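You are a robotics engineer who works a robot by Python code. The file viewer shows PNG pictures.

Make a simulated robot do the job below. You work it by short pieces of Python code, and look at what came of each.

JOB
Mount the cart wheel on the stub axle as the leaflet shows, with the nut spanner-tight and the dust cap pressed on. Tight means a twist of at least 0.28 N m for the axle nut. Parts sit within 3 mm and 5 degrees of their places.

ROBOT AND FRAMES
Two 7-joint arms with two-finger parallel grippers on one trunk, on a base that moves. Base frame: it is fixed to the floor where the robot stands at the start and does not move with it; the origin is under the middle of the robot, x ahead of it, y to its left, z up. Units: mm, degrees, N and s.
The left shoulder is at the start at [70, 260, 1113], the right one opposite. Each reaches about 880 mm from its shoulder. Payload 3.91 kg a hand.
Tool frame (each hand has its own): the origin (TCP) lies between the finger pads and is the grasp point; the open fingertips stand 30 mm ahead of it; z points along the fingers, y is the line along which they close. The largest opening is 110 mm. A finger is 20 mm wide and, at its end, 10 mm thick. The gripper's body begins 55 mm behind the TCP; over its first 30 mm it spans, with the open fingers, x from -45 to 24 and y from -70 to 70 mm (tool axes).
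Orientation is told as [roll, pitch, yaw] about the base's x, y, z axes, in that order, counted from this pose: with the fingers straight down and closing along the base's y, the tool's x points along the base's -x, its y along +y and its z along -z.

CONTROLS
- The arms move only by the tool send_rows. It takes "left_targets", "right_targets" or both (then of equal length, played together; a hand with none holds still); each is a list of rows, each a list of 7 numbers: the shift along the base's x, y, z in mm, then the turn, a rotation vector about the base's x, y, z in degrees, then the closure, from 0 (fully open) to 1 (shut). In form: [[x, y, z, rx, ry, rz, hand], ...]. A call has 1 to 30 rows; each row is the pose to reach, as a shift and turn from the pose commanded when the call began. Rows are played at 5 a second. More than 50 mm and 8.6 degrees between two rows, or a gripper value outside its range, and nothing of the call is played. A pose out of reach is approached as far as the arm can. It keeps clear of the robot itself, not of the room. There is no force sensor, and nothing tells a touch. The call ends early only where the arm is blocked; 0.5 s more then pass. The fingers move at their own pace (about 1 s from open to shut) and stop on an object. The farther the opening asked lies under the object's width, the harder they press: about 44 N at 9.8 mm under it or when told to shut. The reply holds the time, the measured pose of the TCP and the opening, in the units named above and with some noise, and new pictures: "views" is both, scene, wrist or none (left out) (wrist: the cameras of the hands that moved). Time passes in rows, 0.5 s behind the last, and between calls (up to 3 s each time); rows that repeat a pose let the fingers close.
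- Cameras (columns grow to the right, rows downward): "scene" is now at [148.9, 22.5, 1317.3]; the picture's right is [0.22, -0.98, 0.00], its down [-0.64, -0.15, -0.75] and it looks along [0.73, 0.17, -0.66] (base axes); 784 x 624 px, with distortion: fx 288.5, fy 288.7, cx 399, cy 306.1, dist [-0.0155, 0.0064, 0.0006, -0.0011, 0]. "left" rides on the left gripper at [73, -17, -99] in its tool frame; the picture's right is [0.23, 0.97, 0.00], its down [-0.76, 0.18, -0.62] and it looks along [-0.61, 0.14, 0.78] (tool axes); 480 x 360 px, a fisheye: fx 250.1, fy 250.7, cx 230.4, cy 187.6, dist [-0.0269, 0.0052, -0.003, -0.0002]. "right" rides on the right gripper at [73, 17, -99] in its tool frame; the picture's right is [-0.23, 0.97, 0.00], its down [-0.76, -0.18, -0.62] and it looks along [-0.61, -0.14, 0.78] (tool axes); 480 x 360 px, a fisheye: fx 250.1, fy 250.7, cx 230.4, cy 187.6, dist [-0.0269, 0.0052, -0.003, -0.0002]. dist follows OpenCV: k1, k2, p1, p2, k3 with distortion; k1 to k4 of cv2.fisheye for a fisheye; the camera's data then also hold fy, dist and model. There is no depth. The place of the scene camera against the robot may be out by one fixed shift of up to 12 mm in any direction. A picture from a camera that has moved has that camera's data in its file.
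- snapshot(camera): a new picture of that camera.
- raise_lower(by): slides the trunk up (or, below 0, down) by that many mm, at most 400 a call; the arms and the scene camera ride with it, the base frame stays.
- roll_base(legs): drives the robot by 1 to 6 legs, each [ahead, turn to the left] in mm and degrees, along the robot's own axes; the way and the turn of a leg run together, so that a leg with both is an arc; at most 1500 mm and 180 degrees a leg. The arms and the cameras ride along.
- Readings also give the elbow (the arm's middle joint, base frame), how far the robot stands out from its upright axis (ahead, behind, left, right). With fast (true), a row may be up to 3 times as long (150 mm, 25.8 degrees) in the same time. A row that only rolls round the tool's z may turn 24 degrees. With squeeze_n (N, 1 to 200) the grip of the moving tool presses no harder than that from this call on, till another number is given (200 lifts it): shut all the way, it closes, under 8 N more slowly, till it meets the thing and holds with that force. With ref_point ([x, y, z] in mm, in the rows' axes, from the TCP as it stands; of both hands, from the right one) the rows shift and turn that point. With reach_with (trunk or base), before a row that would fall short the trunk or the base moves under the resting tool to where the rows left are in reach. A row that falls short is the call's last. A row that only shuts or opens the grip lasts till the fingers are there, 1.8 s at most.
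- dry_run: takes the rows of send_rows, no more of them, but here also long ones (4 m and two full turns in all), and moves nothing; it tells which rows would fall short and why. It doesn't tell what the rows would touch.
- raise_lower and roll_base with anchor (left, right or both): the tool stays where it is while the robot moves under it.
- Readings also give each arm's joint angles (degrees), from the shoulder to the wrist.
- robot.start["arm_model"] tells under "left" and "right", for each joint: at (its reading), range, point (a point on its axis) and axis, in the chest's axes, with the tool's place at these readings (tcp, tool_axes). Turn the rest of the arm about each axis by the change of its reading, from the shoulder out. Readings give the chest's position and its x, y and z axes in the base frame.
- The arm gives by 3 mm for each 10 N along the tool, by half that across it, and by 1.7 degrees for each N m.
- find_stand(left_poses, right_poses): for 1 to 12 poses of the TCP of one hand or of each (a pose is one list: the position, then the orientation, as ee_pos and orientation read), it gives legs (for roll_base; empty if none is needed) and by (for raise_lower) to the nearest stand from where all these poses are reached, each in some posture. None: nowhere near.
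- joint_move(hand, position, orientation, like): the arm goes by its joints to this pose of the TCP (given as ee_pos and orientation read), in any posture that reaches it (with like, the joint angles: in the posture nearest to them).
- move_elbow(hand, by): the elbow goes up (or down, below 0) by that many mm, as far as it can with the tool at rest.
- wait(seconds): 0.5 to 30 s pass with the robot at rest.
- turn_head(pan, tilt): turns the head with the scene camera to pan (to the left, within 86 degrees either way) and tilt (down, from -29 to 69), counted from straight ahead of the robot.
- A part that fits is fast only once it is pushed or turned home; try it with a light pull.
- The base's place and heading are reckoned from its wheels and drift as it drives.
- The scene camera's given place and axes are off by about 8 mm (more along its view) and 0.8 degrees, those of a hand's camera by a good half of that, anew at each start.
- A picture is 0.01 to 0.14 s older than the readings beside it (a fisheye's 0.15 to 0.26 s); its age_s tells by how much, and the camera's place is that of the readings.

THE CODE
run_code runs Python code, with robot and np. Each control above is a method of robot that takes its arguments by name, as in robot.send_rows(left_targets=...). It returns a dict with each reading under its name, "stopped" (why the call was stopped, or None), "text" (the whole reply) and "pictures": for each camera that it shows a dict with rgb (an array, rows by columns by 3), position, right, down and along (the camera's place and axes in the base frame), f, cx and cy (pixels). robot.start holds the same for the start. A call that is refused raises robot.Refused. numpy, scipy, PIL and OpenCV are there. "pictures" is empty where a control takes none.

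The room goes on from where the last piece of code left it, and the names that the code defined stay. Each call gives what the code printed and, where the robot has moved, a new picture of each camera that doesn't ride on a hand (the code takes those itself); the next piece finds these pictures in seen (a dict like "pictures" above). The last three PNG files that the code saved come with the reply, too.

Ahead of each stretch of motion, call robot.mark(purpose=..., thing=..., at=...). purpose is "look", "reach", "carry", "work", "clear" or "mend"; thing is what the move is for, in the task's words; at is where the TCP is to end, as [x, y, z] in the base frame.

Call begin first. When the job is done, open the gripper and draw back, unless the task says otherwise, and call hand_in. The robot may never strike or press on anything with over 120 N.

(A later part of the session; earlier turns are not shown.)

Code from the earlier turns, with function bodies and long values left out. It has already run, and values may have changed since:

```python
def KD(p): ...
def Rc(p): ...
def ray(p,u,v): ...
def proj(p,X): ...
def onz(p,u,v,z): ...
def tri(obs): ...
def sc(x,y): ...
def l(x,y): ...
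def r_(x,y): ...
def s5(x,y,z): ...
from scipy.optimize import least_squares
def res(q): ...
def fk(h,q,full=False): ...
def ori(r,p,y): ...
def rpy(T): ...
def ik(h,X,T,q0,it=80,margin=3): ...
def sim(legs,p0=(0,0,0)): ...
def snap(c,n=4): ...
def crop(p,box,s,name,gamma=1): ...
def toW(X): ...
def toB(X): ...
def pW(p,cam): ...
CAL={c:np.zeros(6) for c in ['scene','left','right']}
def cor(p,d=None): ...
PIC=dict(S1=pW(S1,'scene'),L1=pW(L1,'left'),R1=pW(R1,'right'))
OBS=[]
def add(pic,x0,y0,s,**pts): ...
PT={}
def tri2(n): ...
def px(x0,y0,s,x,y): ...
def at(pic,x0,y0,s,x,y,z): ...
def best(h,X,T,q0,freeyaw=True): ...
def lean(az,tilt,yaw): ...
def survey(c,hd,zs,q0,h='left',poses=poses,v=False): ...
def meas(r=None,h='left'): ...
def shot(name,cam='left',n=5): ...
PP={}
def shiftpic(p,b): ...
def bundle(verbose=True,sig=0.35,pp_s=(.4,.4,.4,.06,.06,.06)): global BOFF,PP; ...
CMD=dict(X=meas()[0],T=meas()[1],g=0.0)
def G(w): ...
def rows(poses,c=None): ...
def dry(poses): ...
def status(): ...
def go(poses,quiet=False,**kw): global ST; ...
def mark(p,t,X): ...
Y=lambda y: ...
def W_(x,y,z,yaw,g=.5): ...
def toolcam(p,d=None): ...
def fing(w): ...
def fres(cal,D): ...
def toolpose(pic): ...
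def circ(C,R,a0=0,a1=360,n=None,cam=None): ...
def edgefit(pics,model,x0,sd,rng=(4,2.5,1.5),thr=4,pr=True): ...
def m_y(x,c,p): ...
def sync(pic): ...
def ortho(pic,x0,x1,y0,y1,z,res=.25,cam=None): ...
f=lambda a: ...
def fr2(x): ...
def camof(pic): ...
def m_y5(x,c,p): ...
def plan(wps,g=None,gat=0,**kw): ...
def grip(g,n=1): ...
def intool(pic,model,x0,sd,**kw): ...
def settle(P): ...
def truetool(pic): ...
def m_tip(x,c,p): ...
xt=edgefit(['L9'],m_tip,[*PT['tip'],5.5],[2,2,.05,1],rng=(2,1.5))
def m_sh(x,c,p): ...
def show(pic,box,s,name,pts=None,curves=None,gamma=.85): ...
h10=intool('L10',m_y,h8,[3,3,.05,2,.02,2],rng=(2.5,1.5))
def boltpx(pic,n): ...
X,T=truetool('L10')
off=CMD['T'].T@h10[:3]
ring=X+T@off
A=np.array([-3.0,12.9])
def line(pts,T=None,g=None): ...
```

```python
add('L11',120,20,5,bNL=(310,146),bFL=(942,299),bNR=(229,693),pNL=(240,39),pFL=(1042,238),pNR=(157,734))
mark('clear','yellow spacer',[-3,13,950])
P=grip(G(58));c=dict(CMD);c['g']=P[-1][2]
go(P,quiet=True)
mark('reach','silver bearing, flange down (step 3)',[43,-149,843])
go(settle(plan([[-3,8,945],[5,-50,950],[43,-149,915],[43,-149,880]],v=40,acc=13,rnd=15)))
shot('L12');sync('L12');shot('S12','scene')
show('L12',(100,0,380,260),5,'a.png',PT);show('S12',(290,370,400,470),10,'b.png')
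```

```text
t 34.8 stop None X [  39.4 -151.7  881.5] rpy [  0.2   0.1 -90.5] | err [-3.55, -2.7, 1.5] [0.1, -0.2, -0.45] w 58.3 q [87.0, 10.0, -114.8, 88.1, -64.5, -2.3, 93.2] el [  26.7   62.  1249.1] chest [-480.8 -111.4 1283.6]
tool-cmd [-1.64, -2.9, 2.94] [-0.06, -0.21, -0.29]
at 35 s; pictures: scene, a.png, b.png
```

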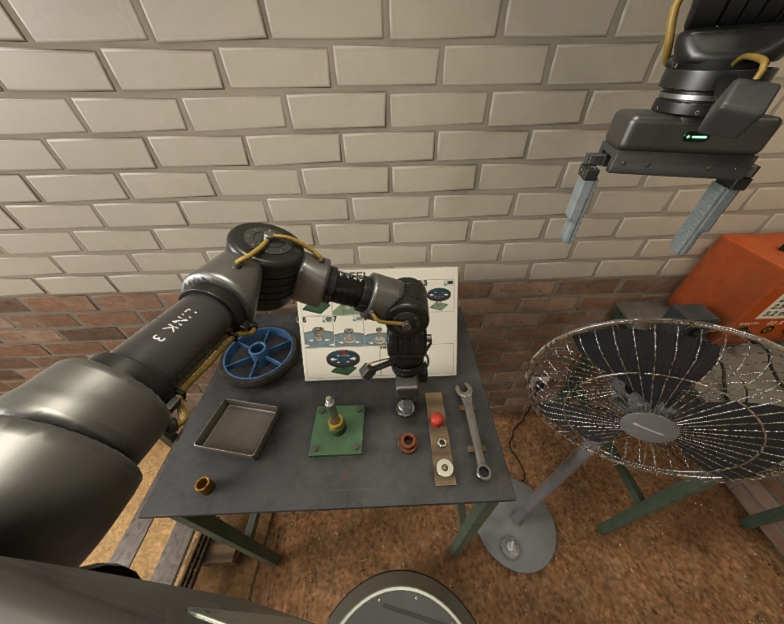

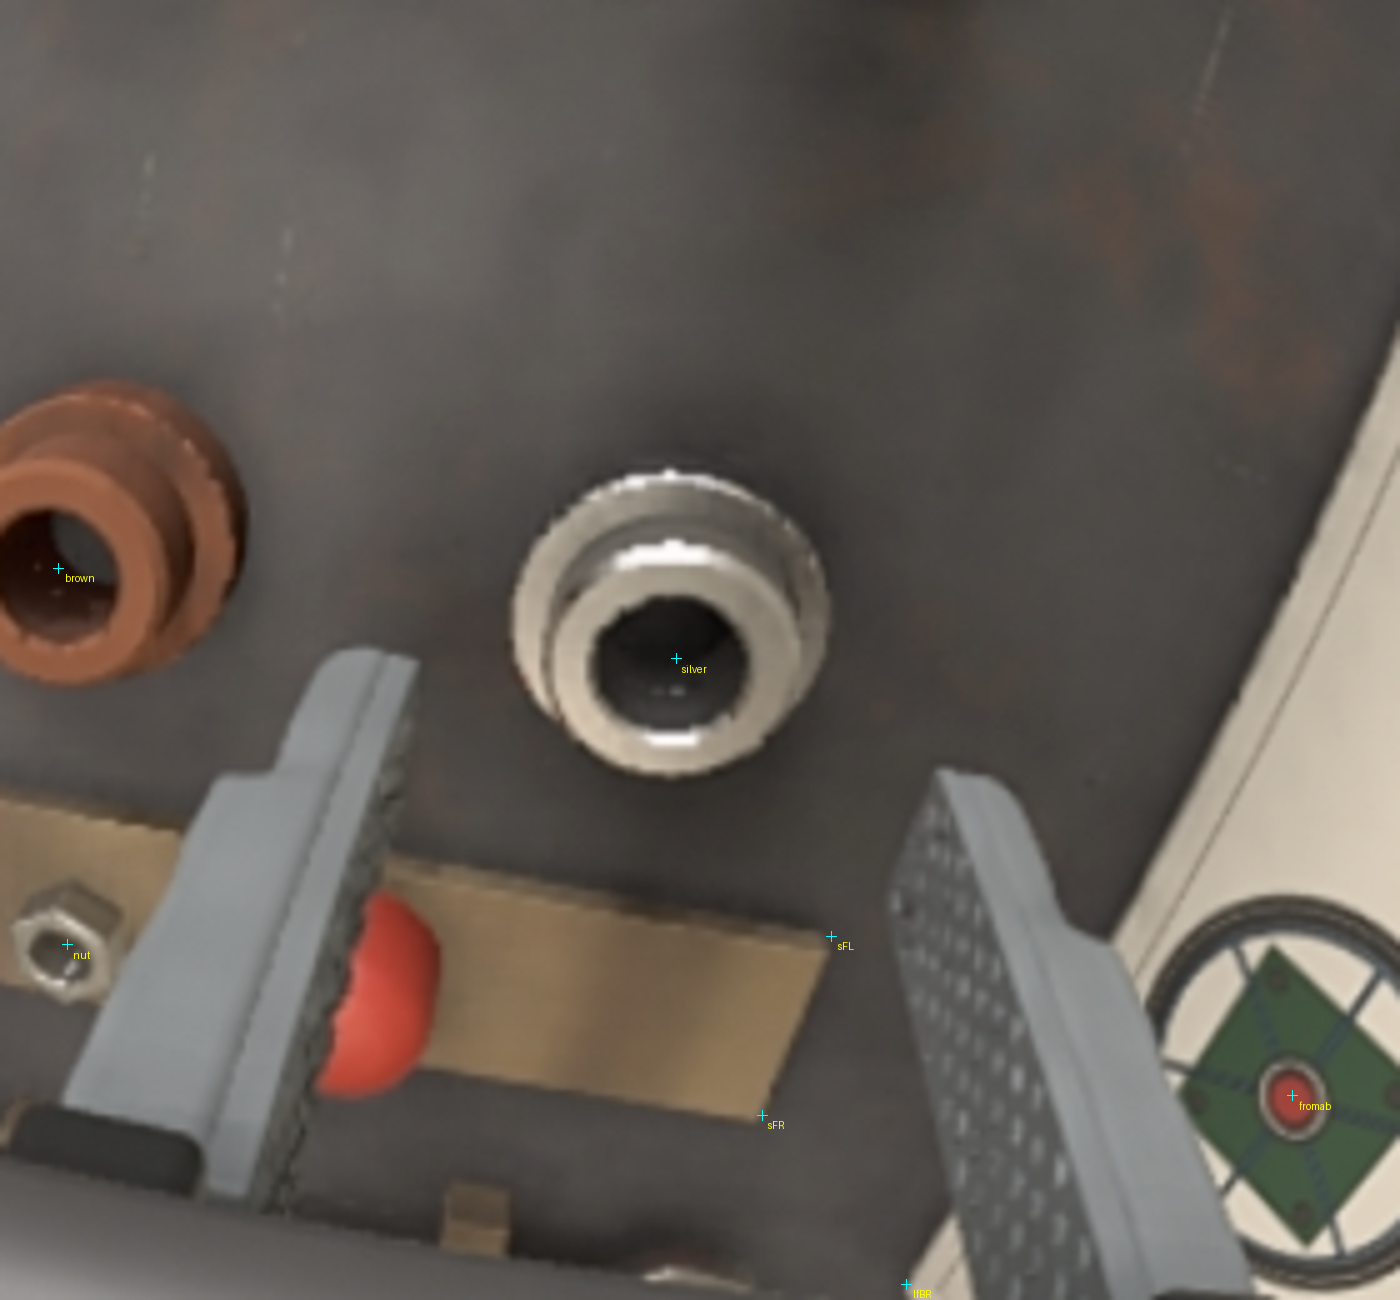

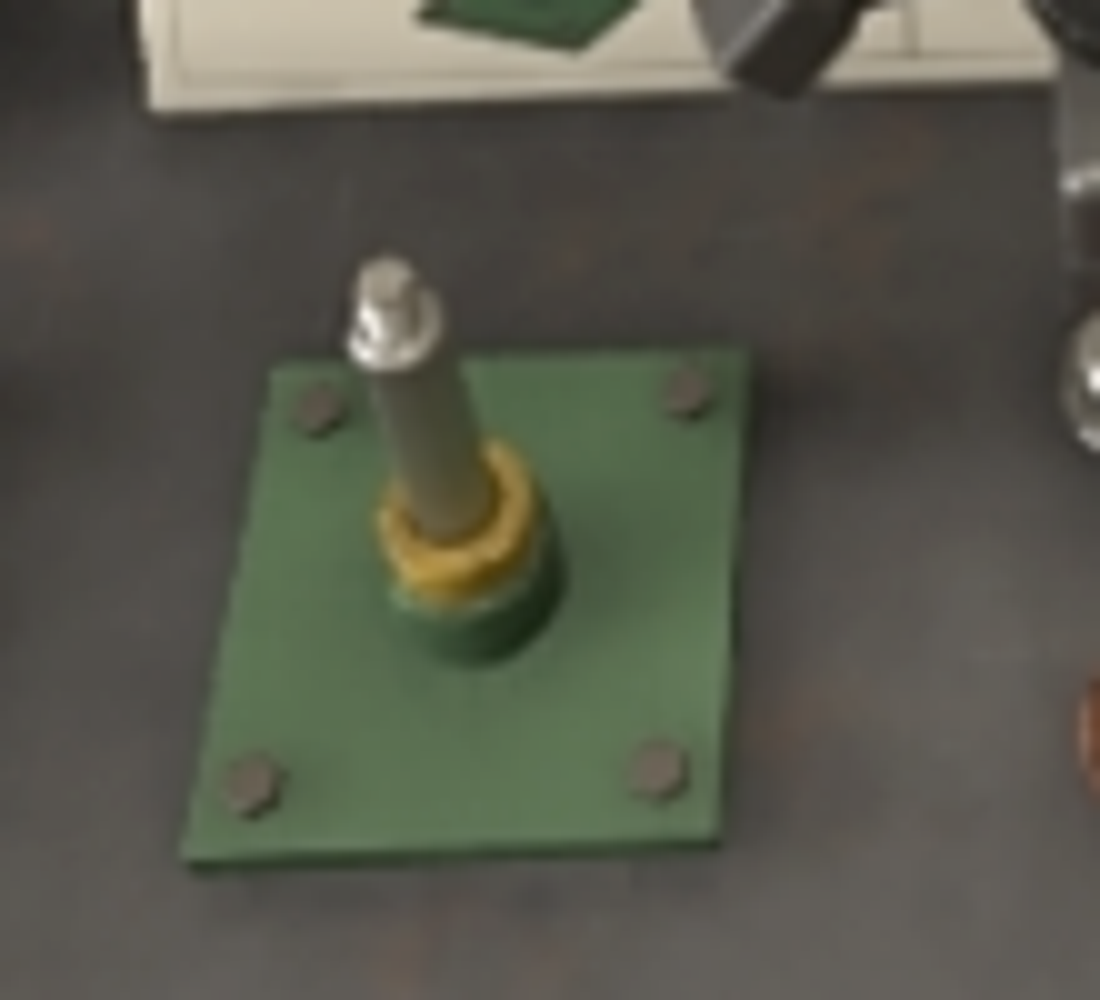

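```python
add('L12',100,0,5,brown=(57,577),silver=(673,665),nut=(61,956),sFL=(828,947),sFR=(757,1122),fromab=(1292,1099))
bundle(['tip','silver','nut','brown','sFL','sFR','bNL','pNL'],pp_s=(1,1,1,.15,.15,.15))
def m_b(x,c,p):
    cx,cy,zt,R,r,hf,Rf=x
    return [circ((cx,cy,zt),R,130,230,cam=c),circ((cx,cy,zt),r,-110,110,cam=c),circ((cx,cy,zt-hf),Rf,55,115,cam=c),circ((cx,cy,zt-hf),Rf,-115,-55,cam=c),circ((cx,cy,zt-hf),Rf,-40,40,cam=c)]
xb=edgefit(['L12'],m_b,[*PT['silver'],16.5,10.5,15,23],[3,3,.05,2,2,3,2],rng=(3,2,1.5))
X,T=truetool('L12');print(X,X-CMD['X'])
show('L12',(190,80,280,170),12,'a.png',curves=m_b(xb,camof('L12'),0),gamma=.6)
```

```text
S1 rms 0.19 [] [-0.19, 0.01, -0.18, 0.03, -0.07, 0.01]
L1 rms 0.18 [] [-0.35, 0.38, -0.14, -0.01, -0.09, 0.04]
R1 rms 0.22 [] [0.01, -0.17, 0.13, -0.04, 0.01, -0.07]
S2 rms 0.16 [] [0.11, 0.11, 0.22, -0.06, 0.05, 0.02]
L2 rms 0.16 [] [0.27, 0.4, -0.17, -0.13, -0.09, 0.19]
R2 rms 0.10 [] [-0.11, 0.41, -0.44, -0.03, 0.03, 0.05]
L3 rms 0.40 [] [0.84, 2.22, 0.85, -0.2, 0.03, 0.2]
L5 rms 0.23 [] [-0.34, -0.81, 0.43, 0.06, -0.02, -0.09]
L9 rms 0.16 [] [-1.44, -1.44, -1.41, 0.06, -0.01, 0.01]
L10 rms 0.17 [] [0.45, -0.45, 0.38, 0.07, 0.2, -0.12]
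L11 rms 0.24 [] [-0.13, 1.02, 0.28, -0.03, 0.07, -0.08]
L12 rms 0.14 [] [0.15, -0.79, 0.02, 0.1, 0.03, 0.05]
base [ 1.4 -2.9 -0.3]
scene [-2.67, 4.34, 2.74, -0.43, -0.38, 0.5] +- [1.9, 1.94, 1.75, 0.18, 0.18, 0.15]
left [-2.2, -3.86, 5.9, 0.11, 0.33, 0.04] +- [0.32, 0.3, 0.37, 0.11, 0.12, 0.1]
right [-0.89, 2.29, -6.18, -0.45, 0.17, -0.11] +- [1.78, 1.76, 1.82, 0.18, 0.18, 0.15]
bNL [-49.3  59.5 814.1] +- [0.5 0.6 1. ]
brown [ -44.  -151.3  823.4] +- [0.7 0.9 1.1]
nut [ -50.  -227.9  815.4] +- [0.8 1.1 1.1]
pNL [-63.1  73.2 809.7] +- [0.5 0.6 1. ]
sFL [  83.9 -204.1  805.1] +- [0.9 1.1 1.2]
sFR [  83.7 -248.   806.8] +- [0.9 1.2 1.3]
silver [  42.4 -149.1  824.3] +- [0.7 0.9 1.1]
tip [ -3.6  13.4 945.8] +- [0.5 0.6 0.8]
fit [42.36, -149.39, 824.34, 16.71, 10.31, 14.44, 22.82] +- [0.08, 0.17, 0.05, 0.18, 0.12, 0.52, 0.11] n 63 med 0.25
[  41.4 -151.1  882.3] [-1.6 -2.1  2.3]
at 35 s; pictures: a.png
```

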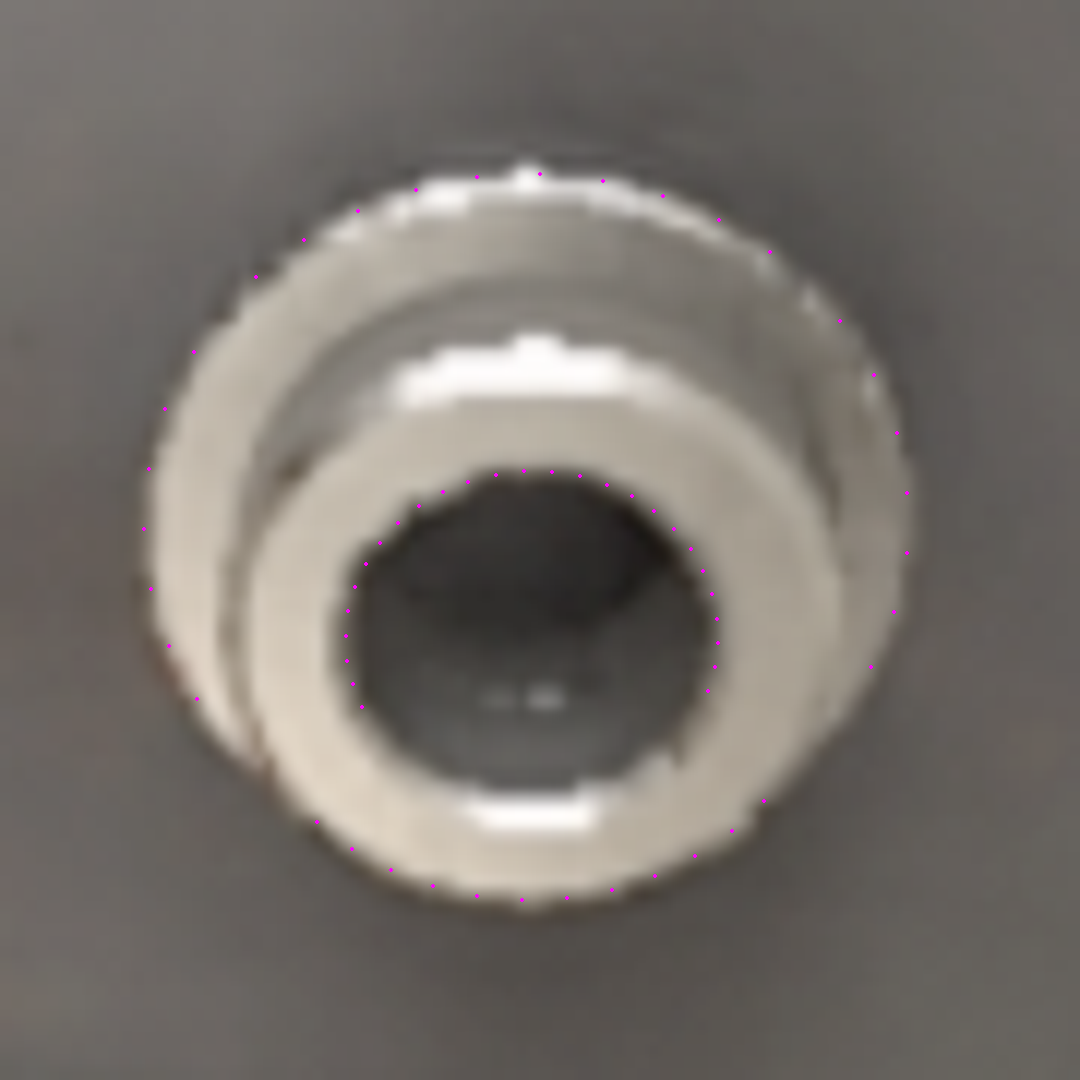

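```python
Xg=np.array([43.8,-147.5,842.3])
go(plan([Xg],v=20,acc=7)+line([Xg])+line([Xg],g=1))
shot('L13');sync('L13')
hb=intool('L13',m_b,[0,0,-20,16.8,10.3,14.4,22.85],[3,3,4,1,1,1,.03],rng=(4,2,1.5))
show('_L13',(170,90,300,210),9,'a.png',curves=m_b(hb,camof('_L13'),0))
```

```text
t 36.9 stop None X [  41.6 -148.7  842.7] rpy [  0.1   0.  -90.4] | err [-2.25, -1.17, 0.4] [-0.0, -0.1, -0.45] w 33.5 q [82.7, 9.2, -116.4, 83.4, -61.8, -4.1, 89.7] el [  22.7   56.7 1220.2] chest [-480.6 -110.8 1283.6]
tool-cmd [-1.03, 0.49, 0.31] [-0.07, -0.07, -0.28]
fit [0.11, -2.68, -22.1, 17.39, 10.53, 16.32, 22.85] +- [0.1, 0.35, 0.55, 0.21, 0.12, 0.46, 0.03] n 55 med 0.24
at 37 s; pictures: scene, a.png
```

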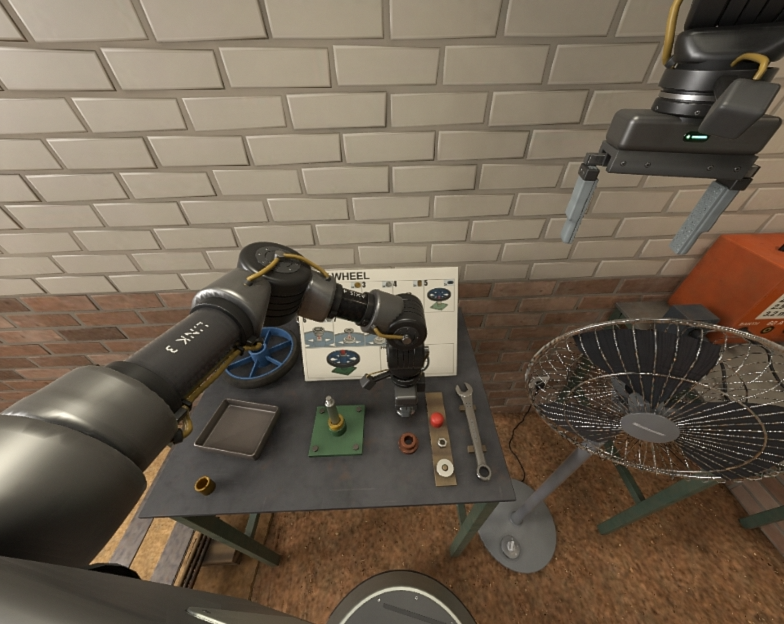

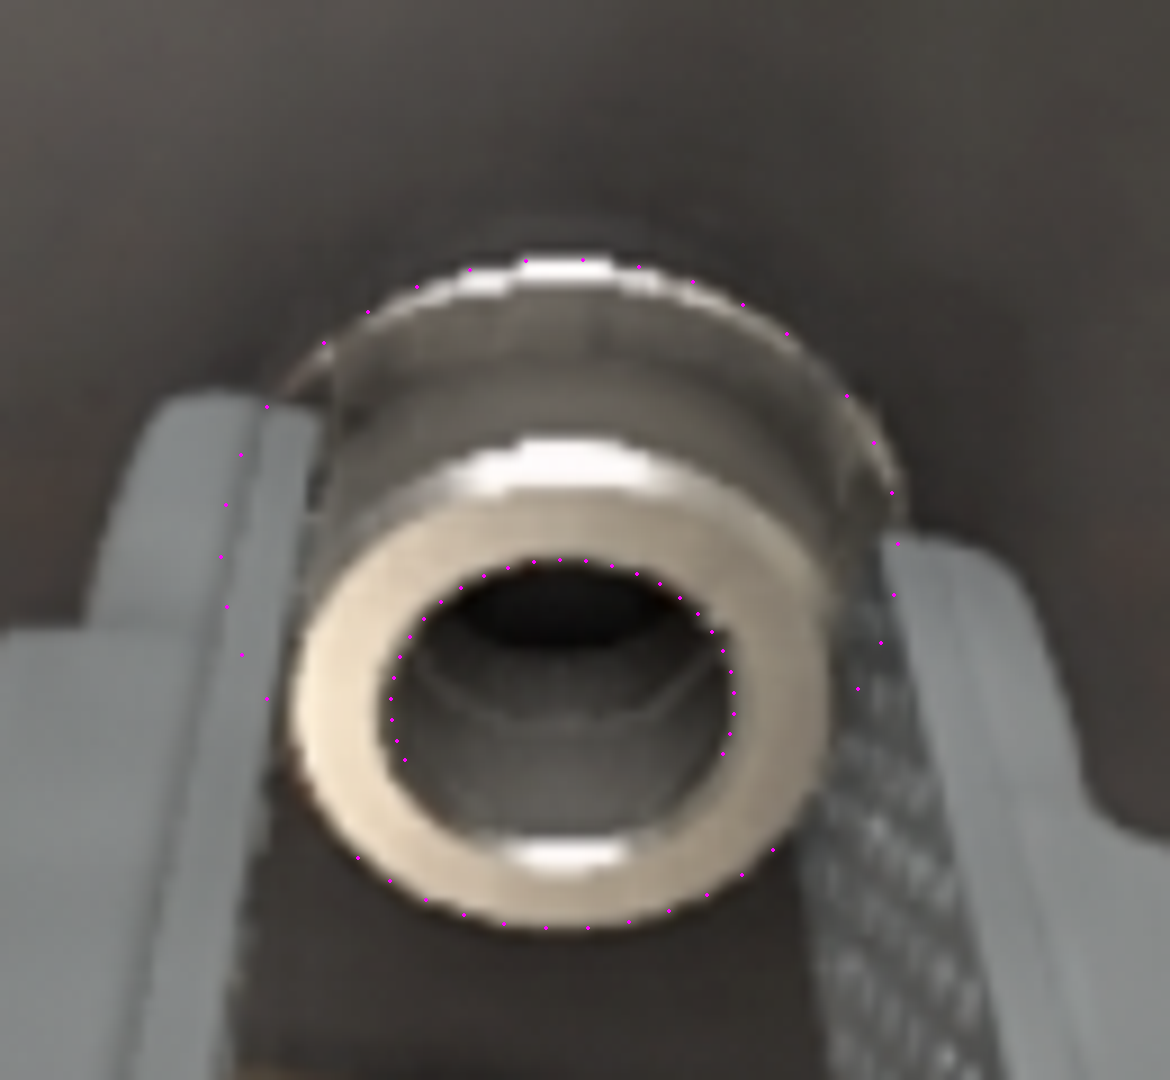

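```python
mark('carry','silver bearing onto the stub axle, flange down',[-3,14,895])
go(settle(plan([[42,-145,900],[15,-60,998],[-3,14.3,999],[-3,14.3,973]],v=36,acc=10,rnd=8)))
shot('L14');sync('L14')
def m_bh(x,c,p):
    cx,cy,zt,R,r=x
    return [circ((cx,cy,zt),R,130,230,cam=c),circ((cx,cy,zt),r,-70,70,cam=c)]
hb=intool('L14',m_bh,[-.4,-.65,-19,17,10.4],[2,2,.05,.3,.3],rng=(2.5,1.5))
show('L14',(150,0,330,210),7,'a.png',PT)
```

```text
t 39.7 stop None X [ -5.   13.8 971.7] rpy [  0.2  -0.1 -90.2] | err [-2.03, -0.48, -1.3] [-0.1, -0.2, -0.25] w 33.6 q [100.9, 35.5, -117.0, 124.5, -67.9, -4.1, 101.0] el [  15.9  226.9 1330.5] chest [-480.3 -110.7 1281.8]
tool-cmd [-2.97, -0.38, 0.12] [-0.15, -0.08, -0.32]
fit [-0.4, -0.31, -19.0, 17.03, 10.04] +- [0.12, 0.23, 0.05, 0.22, 0.18] n 28 med 0.28
at 40 s; pictures: scene, a.png
```

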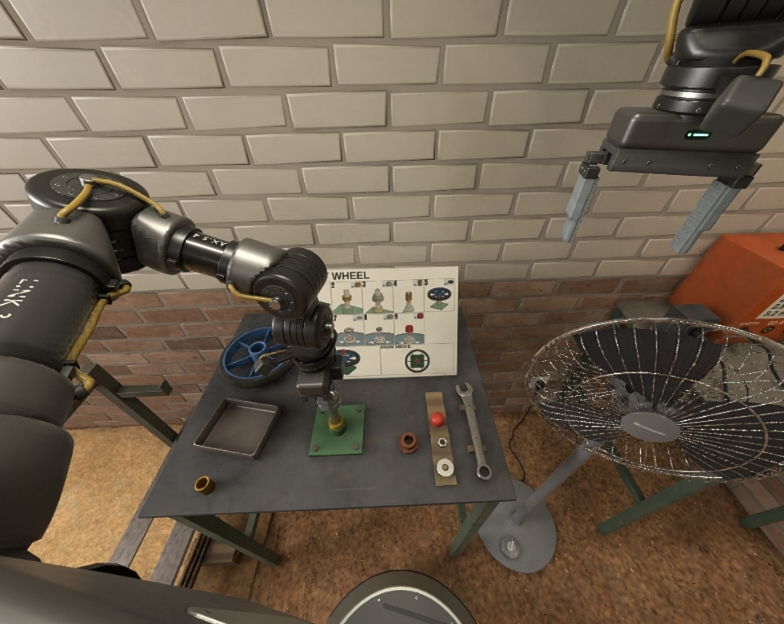

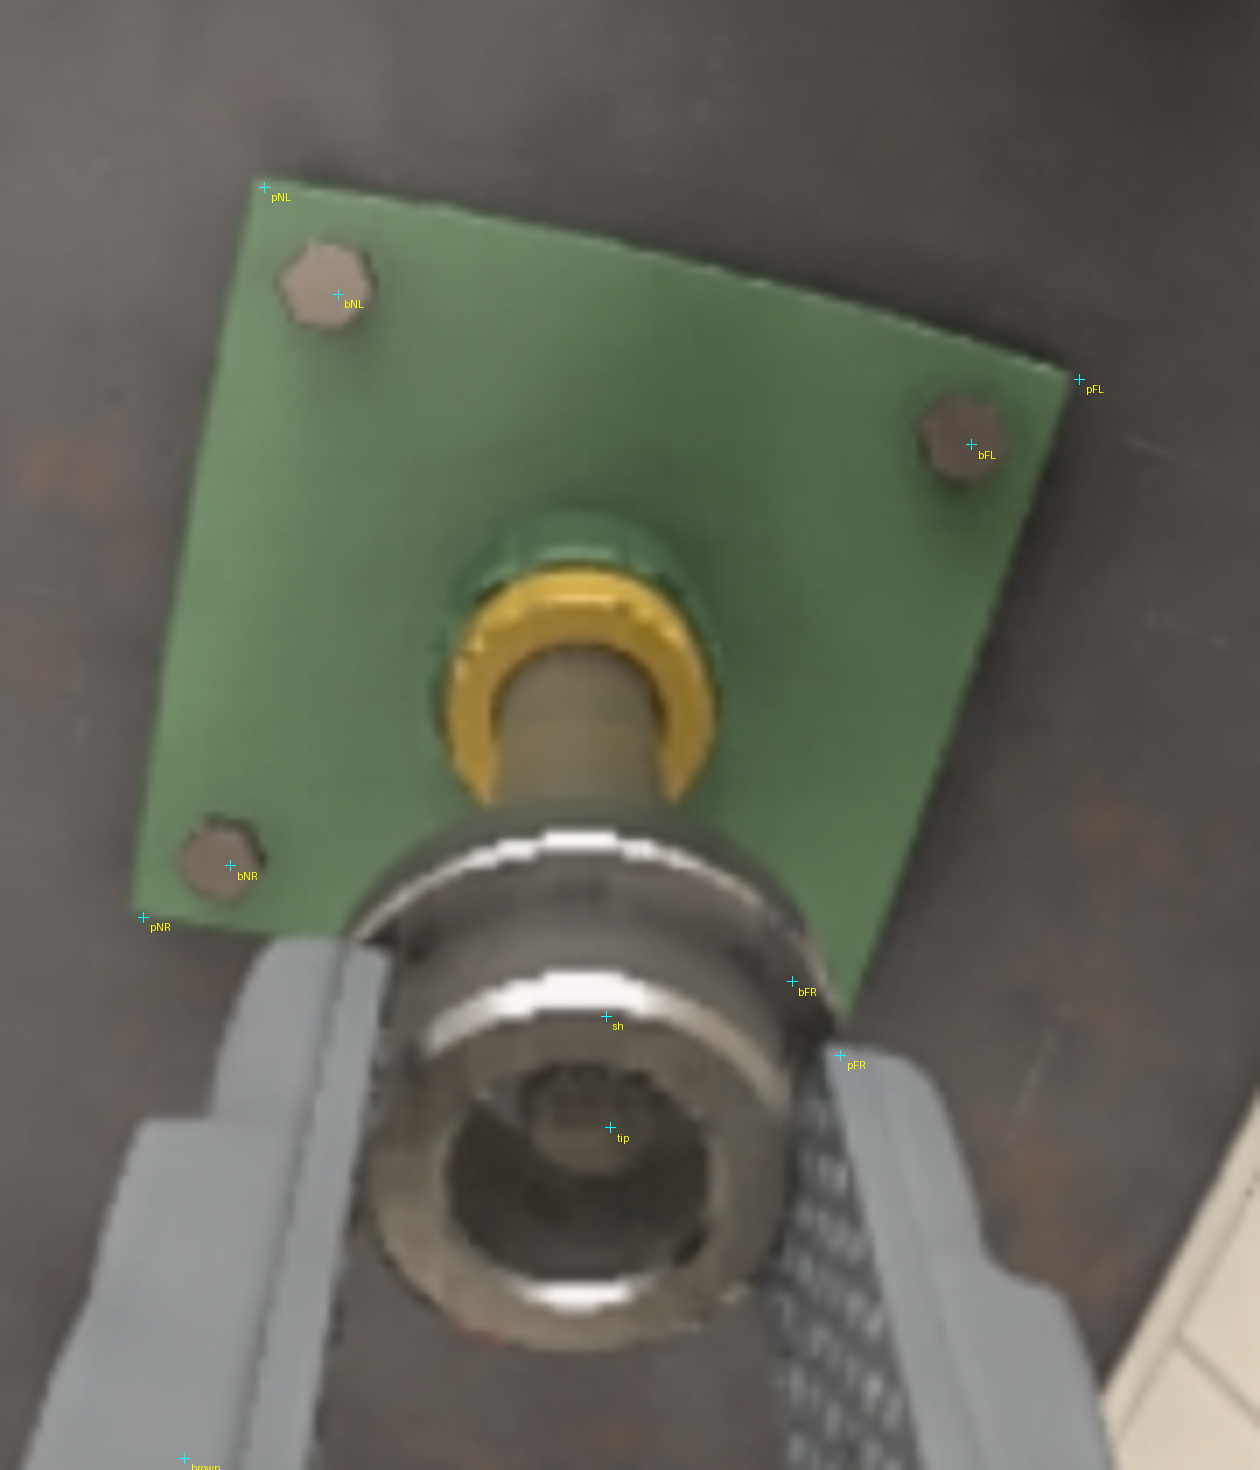

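```python
def locate(pic,sig=.3,pr=True):
    a=[(PT[n],u,v) for p,n,u,v in OBS if p==pic and n in PT];X=np.array([k[0] for k in a]);uv=np.array([k[1:] for k in a])
    f=lambda d:np.r_[d/[1.3,1.3,1.3,.13,.13,.13],((proj(cor(PIC[pic],CAL['left']+d),X)-uv)/sig).ravel()]
    s=least_squares(f,np.zeros(6),loss='soft_l1',f_scale=2);PP[pic]=s.x
    X,T=truetool(pic)
    if pr:print(pic,'res',np.round(s.fun[6:]*sig,1).tolist(),'tool',np.round(X,2).tolist(),np.round(rpy(T),2).tolist(),'-cmd',np.round(X-CMD['X'],2).tolist())
    return X,T
add('L14',150,0,7,bNL=(326,286),bFL=(963,439),bNR=(220,862),pNL=(255,180),pFL=(1073,373),pNR=(131,910),tip=(588,1122))
X,T=locate('L14');P=X+T@CMD['T'].T@np.array([-.4,-.45,-19]);print(P,PT['tip']-P)
def m_sp(x,c,p): return [circ(x[:3],17,60,125,cam=c),circ(x[:3],17,-125,-60,cam=c),circ(x[:3]-[0,0,13.5],17,-40,40,cam=c),circ(x[:3],10.4,-80,80,cam=c)]
xsp=edgefit(['L14'],m_sp,[-3.6,13.4,846],[.4,.4,5])
```

```text
L14 res [0.1, 0.1, 0.0, -0.1, -0.1, -0.3, -0.2, 0.0, -0.1, 0.0, 0.2, 0.3, 0.1, -0.0] tool [-4.01, 13.37, 972.46] [0.02, -0.22, -90.19] -cmd [-1.01, -0.93, -0.54]
[ -4.4  12.9 953.5] [ 0.8  0.6 -7.6]
fit [-3.39, 14.07, 848.47] +- [0.15, 0.36, 1.23] n 46 med 0.37
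at 40 s; pictures: none, as the robot has not moved
```

```python
A=np.array([-2.3,14.8])
go(line([[*A,z] for z in [971,967,963,958,950,938,923,909,899,894,894]]))
shot('L15');sync('L15')
hb2=intool('L15',m_bh,hb,[2,2,.05,.3,.3],rng=(2.5,1.5))
show('L15',(120,20,360,300),5,'a.png',PT)
```

```text
t 42.1 stop None X [ -3.4  14.5 894.3] rpy [  0.   -0.1 -90.3] | err [-1.07, -0.29, 0.3] [-0.1, 0.0, -0.35] w 33.6 q [90.8, 34.2, -120.0, 117.1, -62.9, -12.4, 94.6] el [  23.9  221.2 1270.5] chest [-479.9 -111.1 1281.5]
tool-cmd [0.14, -0.34, 1.67] [-0.04, -0.07, -0.2]
fit [-0.93, 0.06, -19.0, 16.89, 10.25] +- [0.13, 0.32, 0.05, 0.24, 0.21] n 15 med 0.2
at 42 s; pictures: scene, a.png
```

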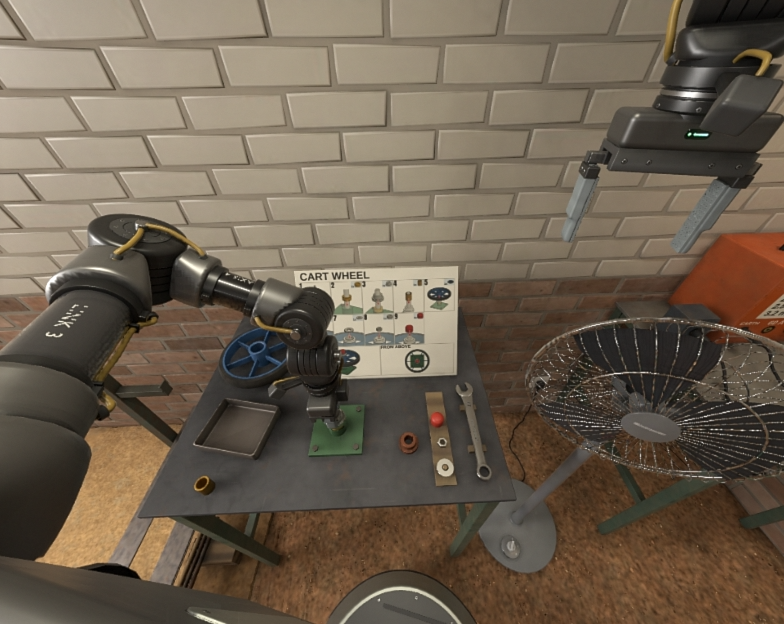

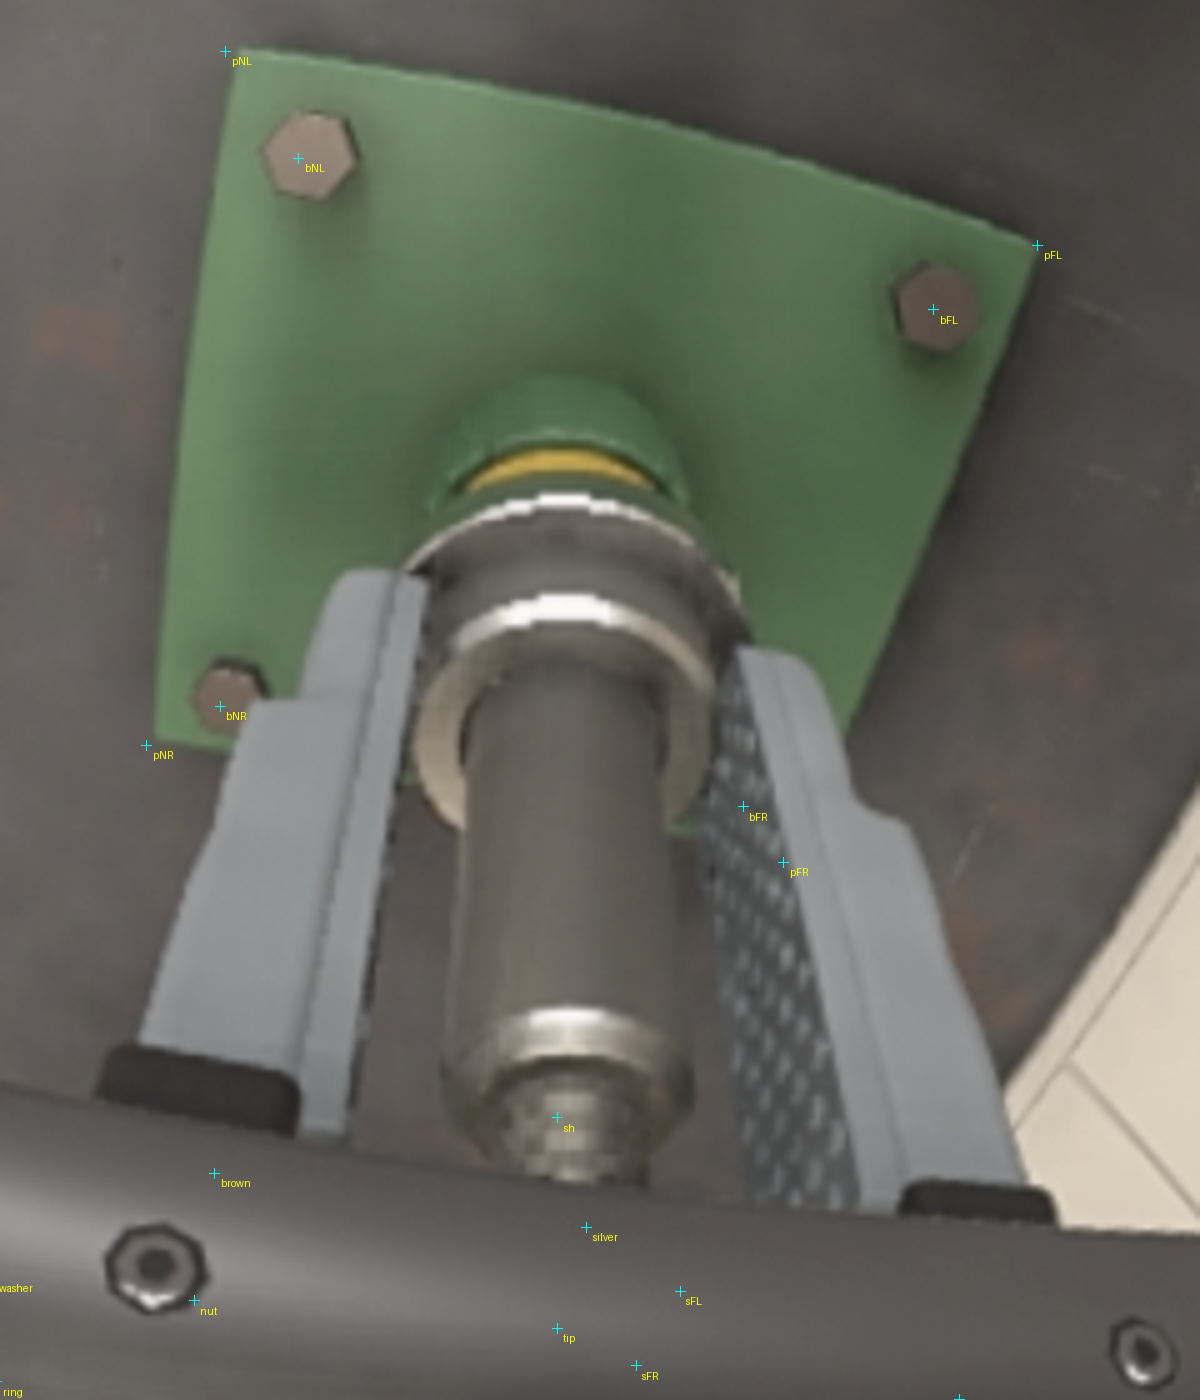

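```python
for z in [828,832,836]: print([onz(camof(p),u,v,z) for p,n,u,v in OBS if n=='brass'])
B=np.mean([onz(camof(p),u,v,832) for p,n,u,v in OBS if n=='brass'],0)
mark('clear','silver bearing',[-3,25,925])
go(grip(G(52)),quiet=True)
mark('reach','brass sleeve (step 4)',[B[0],B[1],848])
go(settle(plan([[-2.5,20,925],[-8,70,930],[B[0]+10,B[1]-15,900],[B[0],B[1],880]],v=40,acc=13,rnd=12)))
shot('L16');sync('L16');shot('S16','scene')
show('L16',(100,0,380,280),4.5,'a.png',PT);show('S16',(290,370,400,470),10,'b.png')
```

```text
[array([-116.2,  274.3,  828. ]), array([-113.9,  276. ,  828. ])]
[array([-117.5,  271.8,  832. ]), array([-115.7,  273.1,  832. ])]
[array([-118.8,  269.4,  836. ]), array([-117.5,  270.1,  836. ])]
t 45.3 stop None X [-119.3  272.7  881.1] rpy [  0.   -0.1 -90.3] | err [-2.65, 0.3, 1.1] [-0.1, 0.0, -0.35] w 52.2 q [86.6, 84.4, -125.6, 131.2, -58.8, -24.8, 54.7] el [-187.4  467.2 1264.7] chest [-479.6 -110.2 1285.3]
tool-cmd [0.51, -0.06, 1.4] [-0.14, -0.07, -0.38]
at 45 s; pictures: scene, a.png, b.png
```

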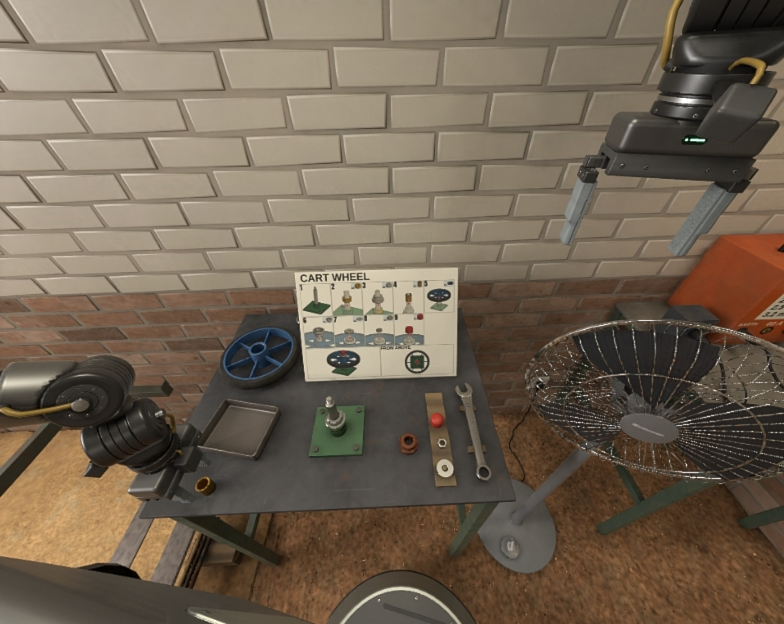

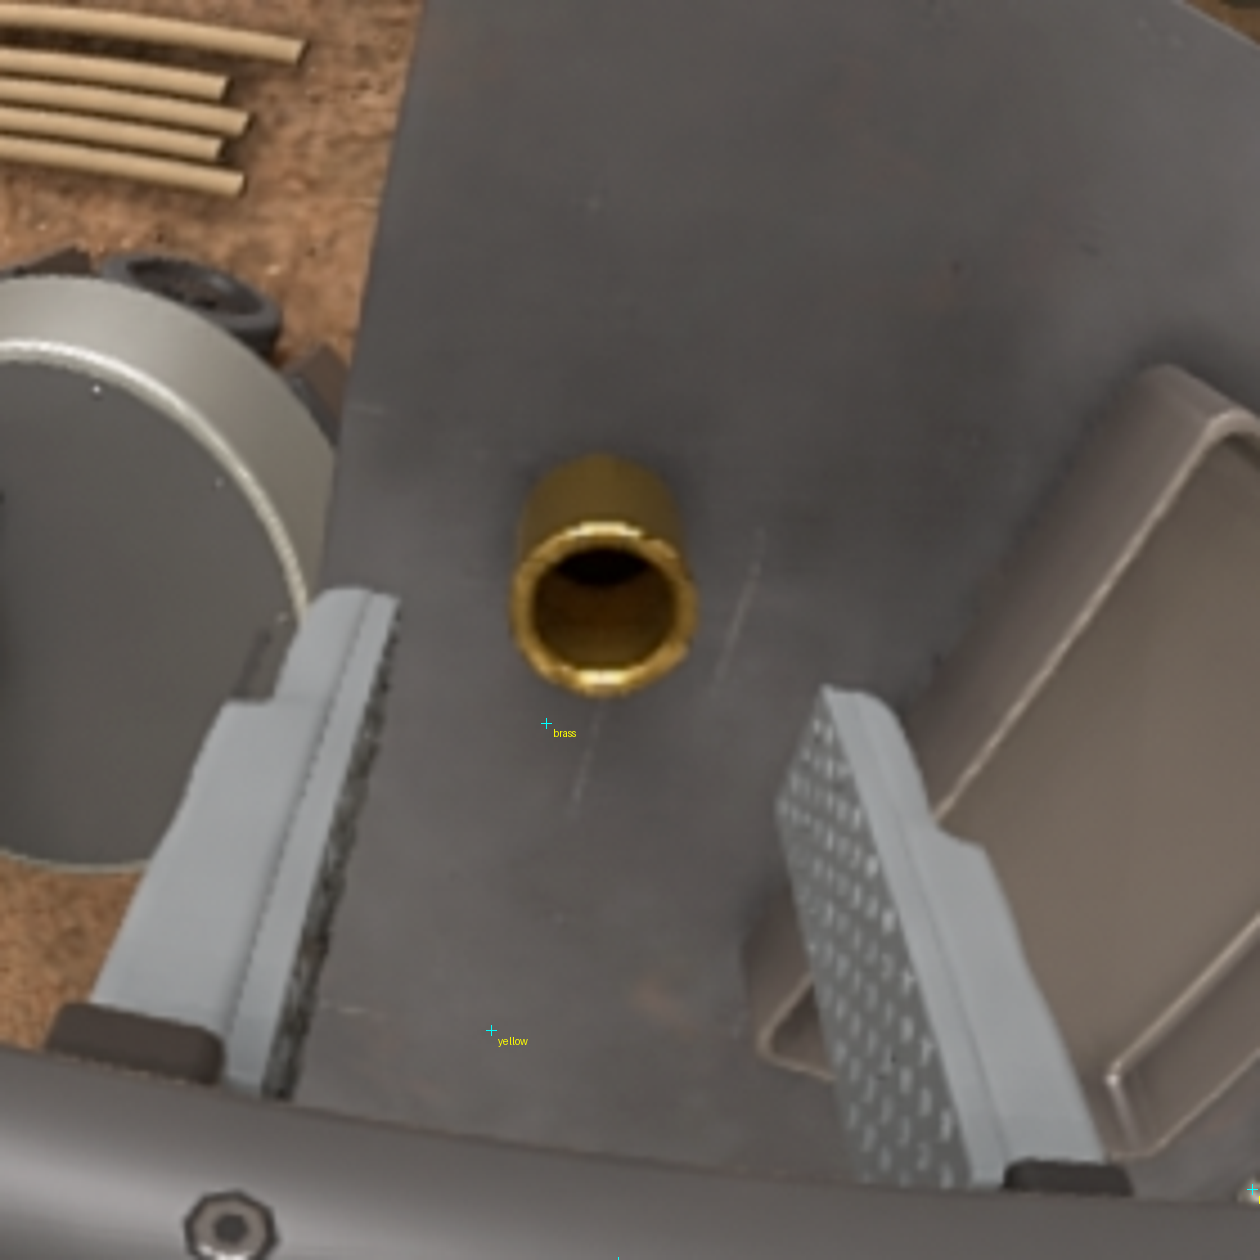

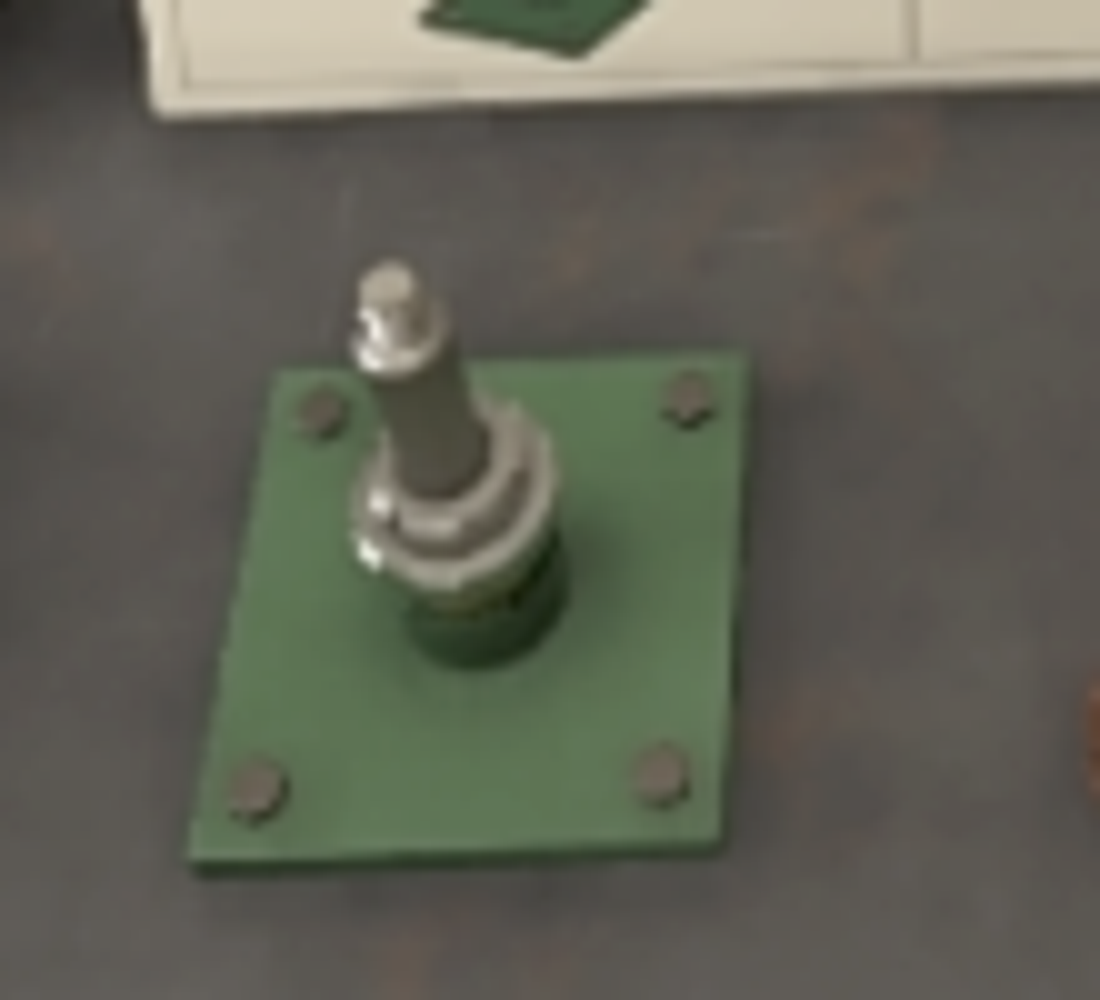

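```python
def m_s(x,c,p):
    cx,cy,zb,h,R,r=x
    return [circ((cx,cy,zb+h-.5),R,85,275,cam=c),circ((cx,cy,zb+.5),R,-70,70,cam=c),circ((cx,cy,zb+h-.5),r,-100,100,cam=c),circ((cx,cy,zb),r,145,215,cam=c)]
xs=edgefit(['L16'],m_s,[-115,273,802.3,31,13.7,10.4],[4,4,.05,4,2,2],rng=(5,3,1.5))
X,T=truetool('L16');print(X,xs[:2]-X[:2])
show('L16',(195,85,275,165),12,'a.png',curves=m_s(xs,camof('L16'),0),gamma=.6)
```

```text
fit [-116.09, 276.2, 802.3, 30.52, 13.05, 10.12] +- [0.07, 0.13, 0.05, 0.44, 0.1, 0.07] n 68 med 0.15
[-116.1  272.4  881.4] [0.  3.8]
at 45 s; pictures: a.png
```

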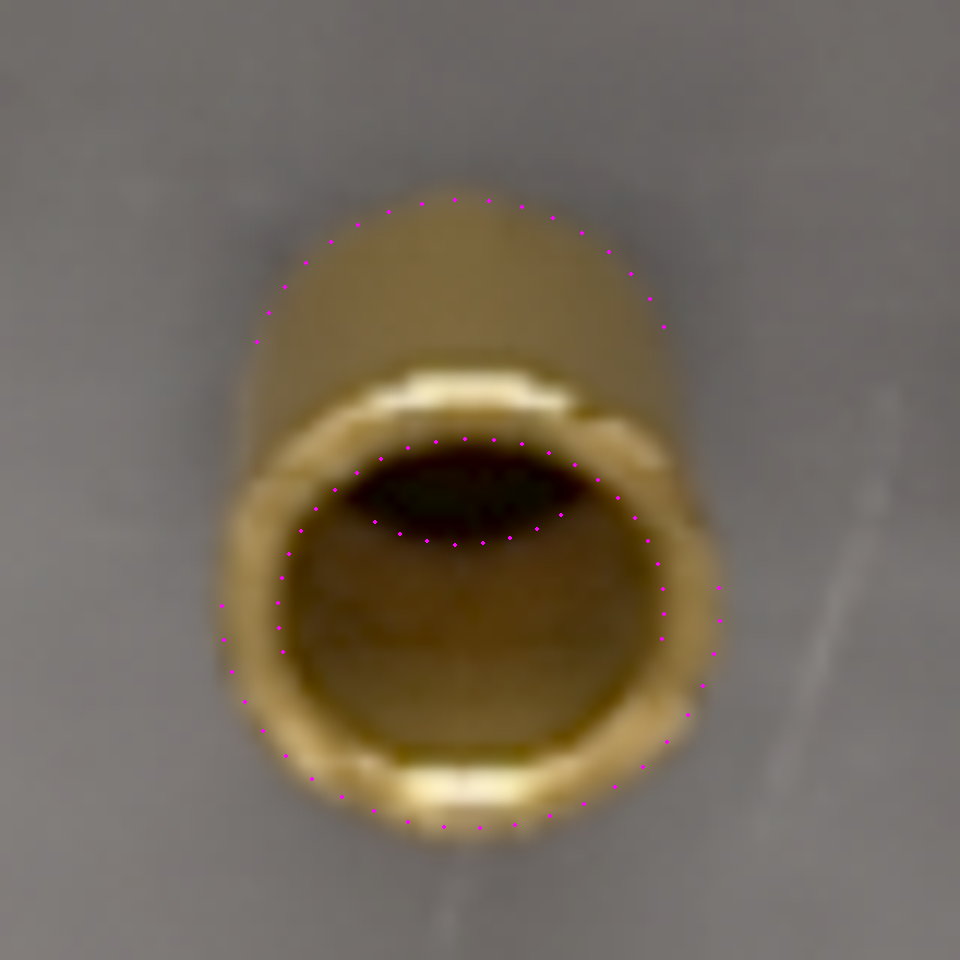

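```python
Xg=CMD['X']+[0,3.8,0];Xg[2]=842
go(plan([Xg],v=20,acc=7)+line([Xg])+line([Xg],g=1))
shot('L17');sync('L17')
def m_sh2(x,c,p):
    cx,cy,zb,h,R,r=x
    return [circ((cx,cy,zb+h-.5),R,100,260,cam=c),circ((cx,cy,zb+.5),R,-55,55,cam=c),circ((cx,cy,zb+h-.5),r,-100,100,cam=c)]
hs=intool('L17',m_sh2,[-.4,0,-41,30.5,13.05,10.15],[3,3,3,.5,.05,.1],rng=(4,2,1.5))
show('_L17',(170,90,300,230),8,'a.png',curves=m_sh2(hs,camof('_L17'),0))
```

```text
t 47.2 stop None X [-118.3  275.2  842.7] rpy [  0.   -0.1 -90.3] | err [-1.7, -1.06, 0.7] [-0.1, 0.0, -0.35] w 25.6 q [77.0, 81.7, -123.7, 125.8, -50.2, -26.7, 49.6] el [-176.2  461.  1249. ] chest [-479.9 -110.1 1282.8]
tool-cmd [-0.73, -0.12, 1.31] [-0.18, 0.06, -0.38]
fit [-0.34, -1.74, -44.1, 28.49, 13.05, 10.15] +- [0.16, 0.55, 1.24, 0.55, 0.05, 0.09] n 47 med 0.21
at 47 s; pictures: scene, a.png
```

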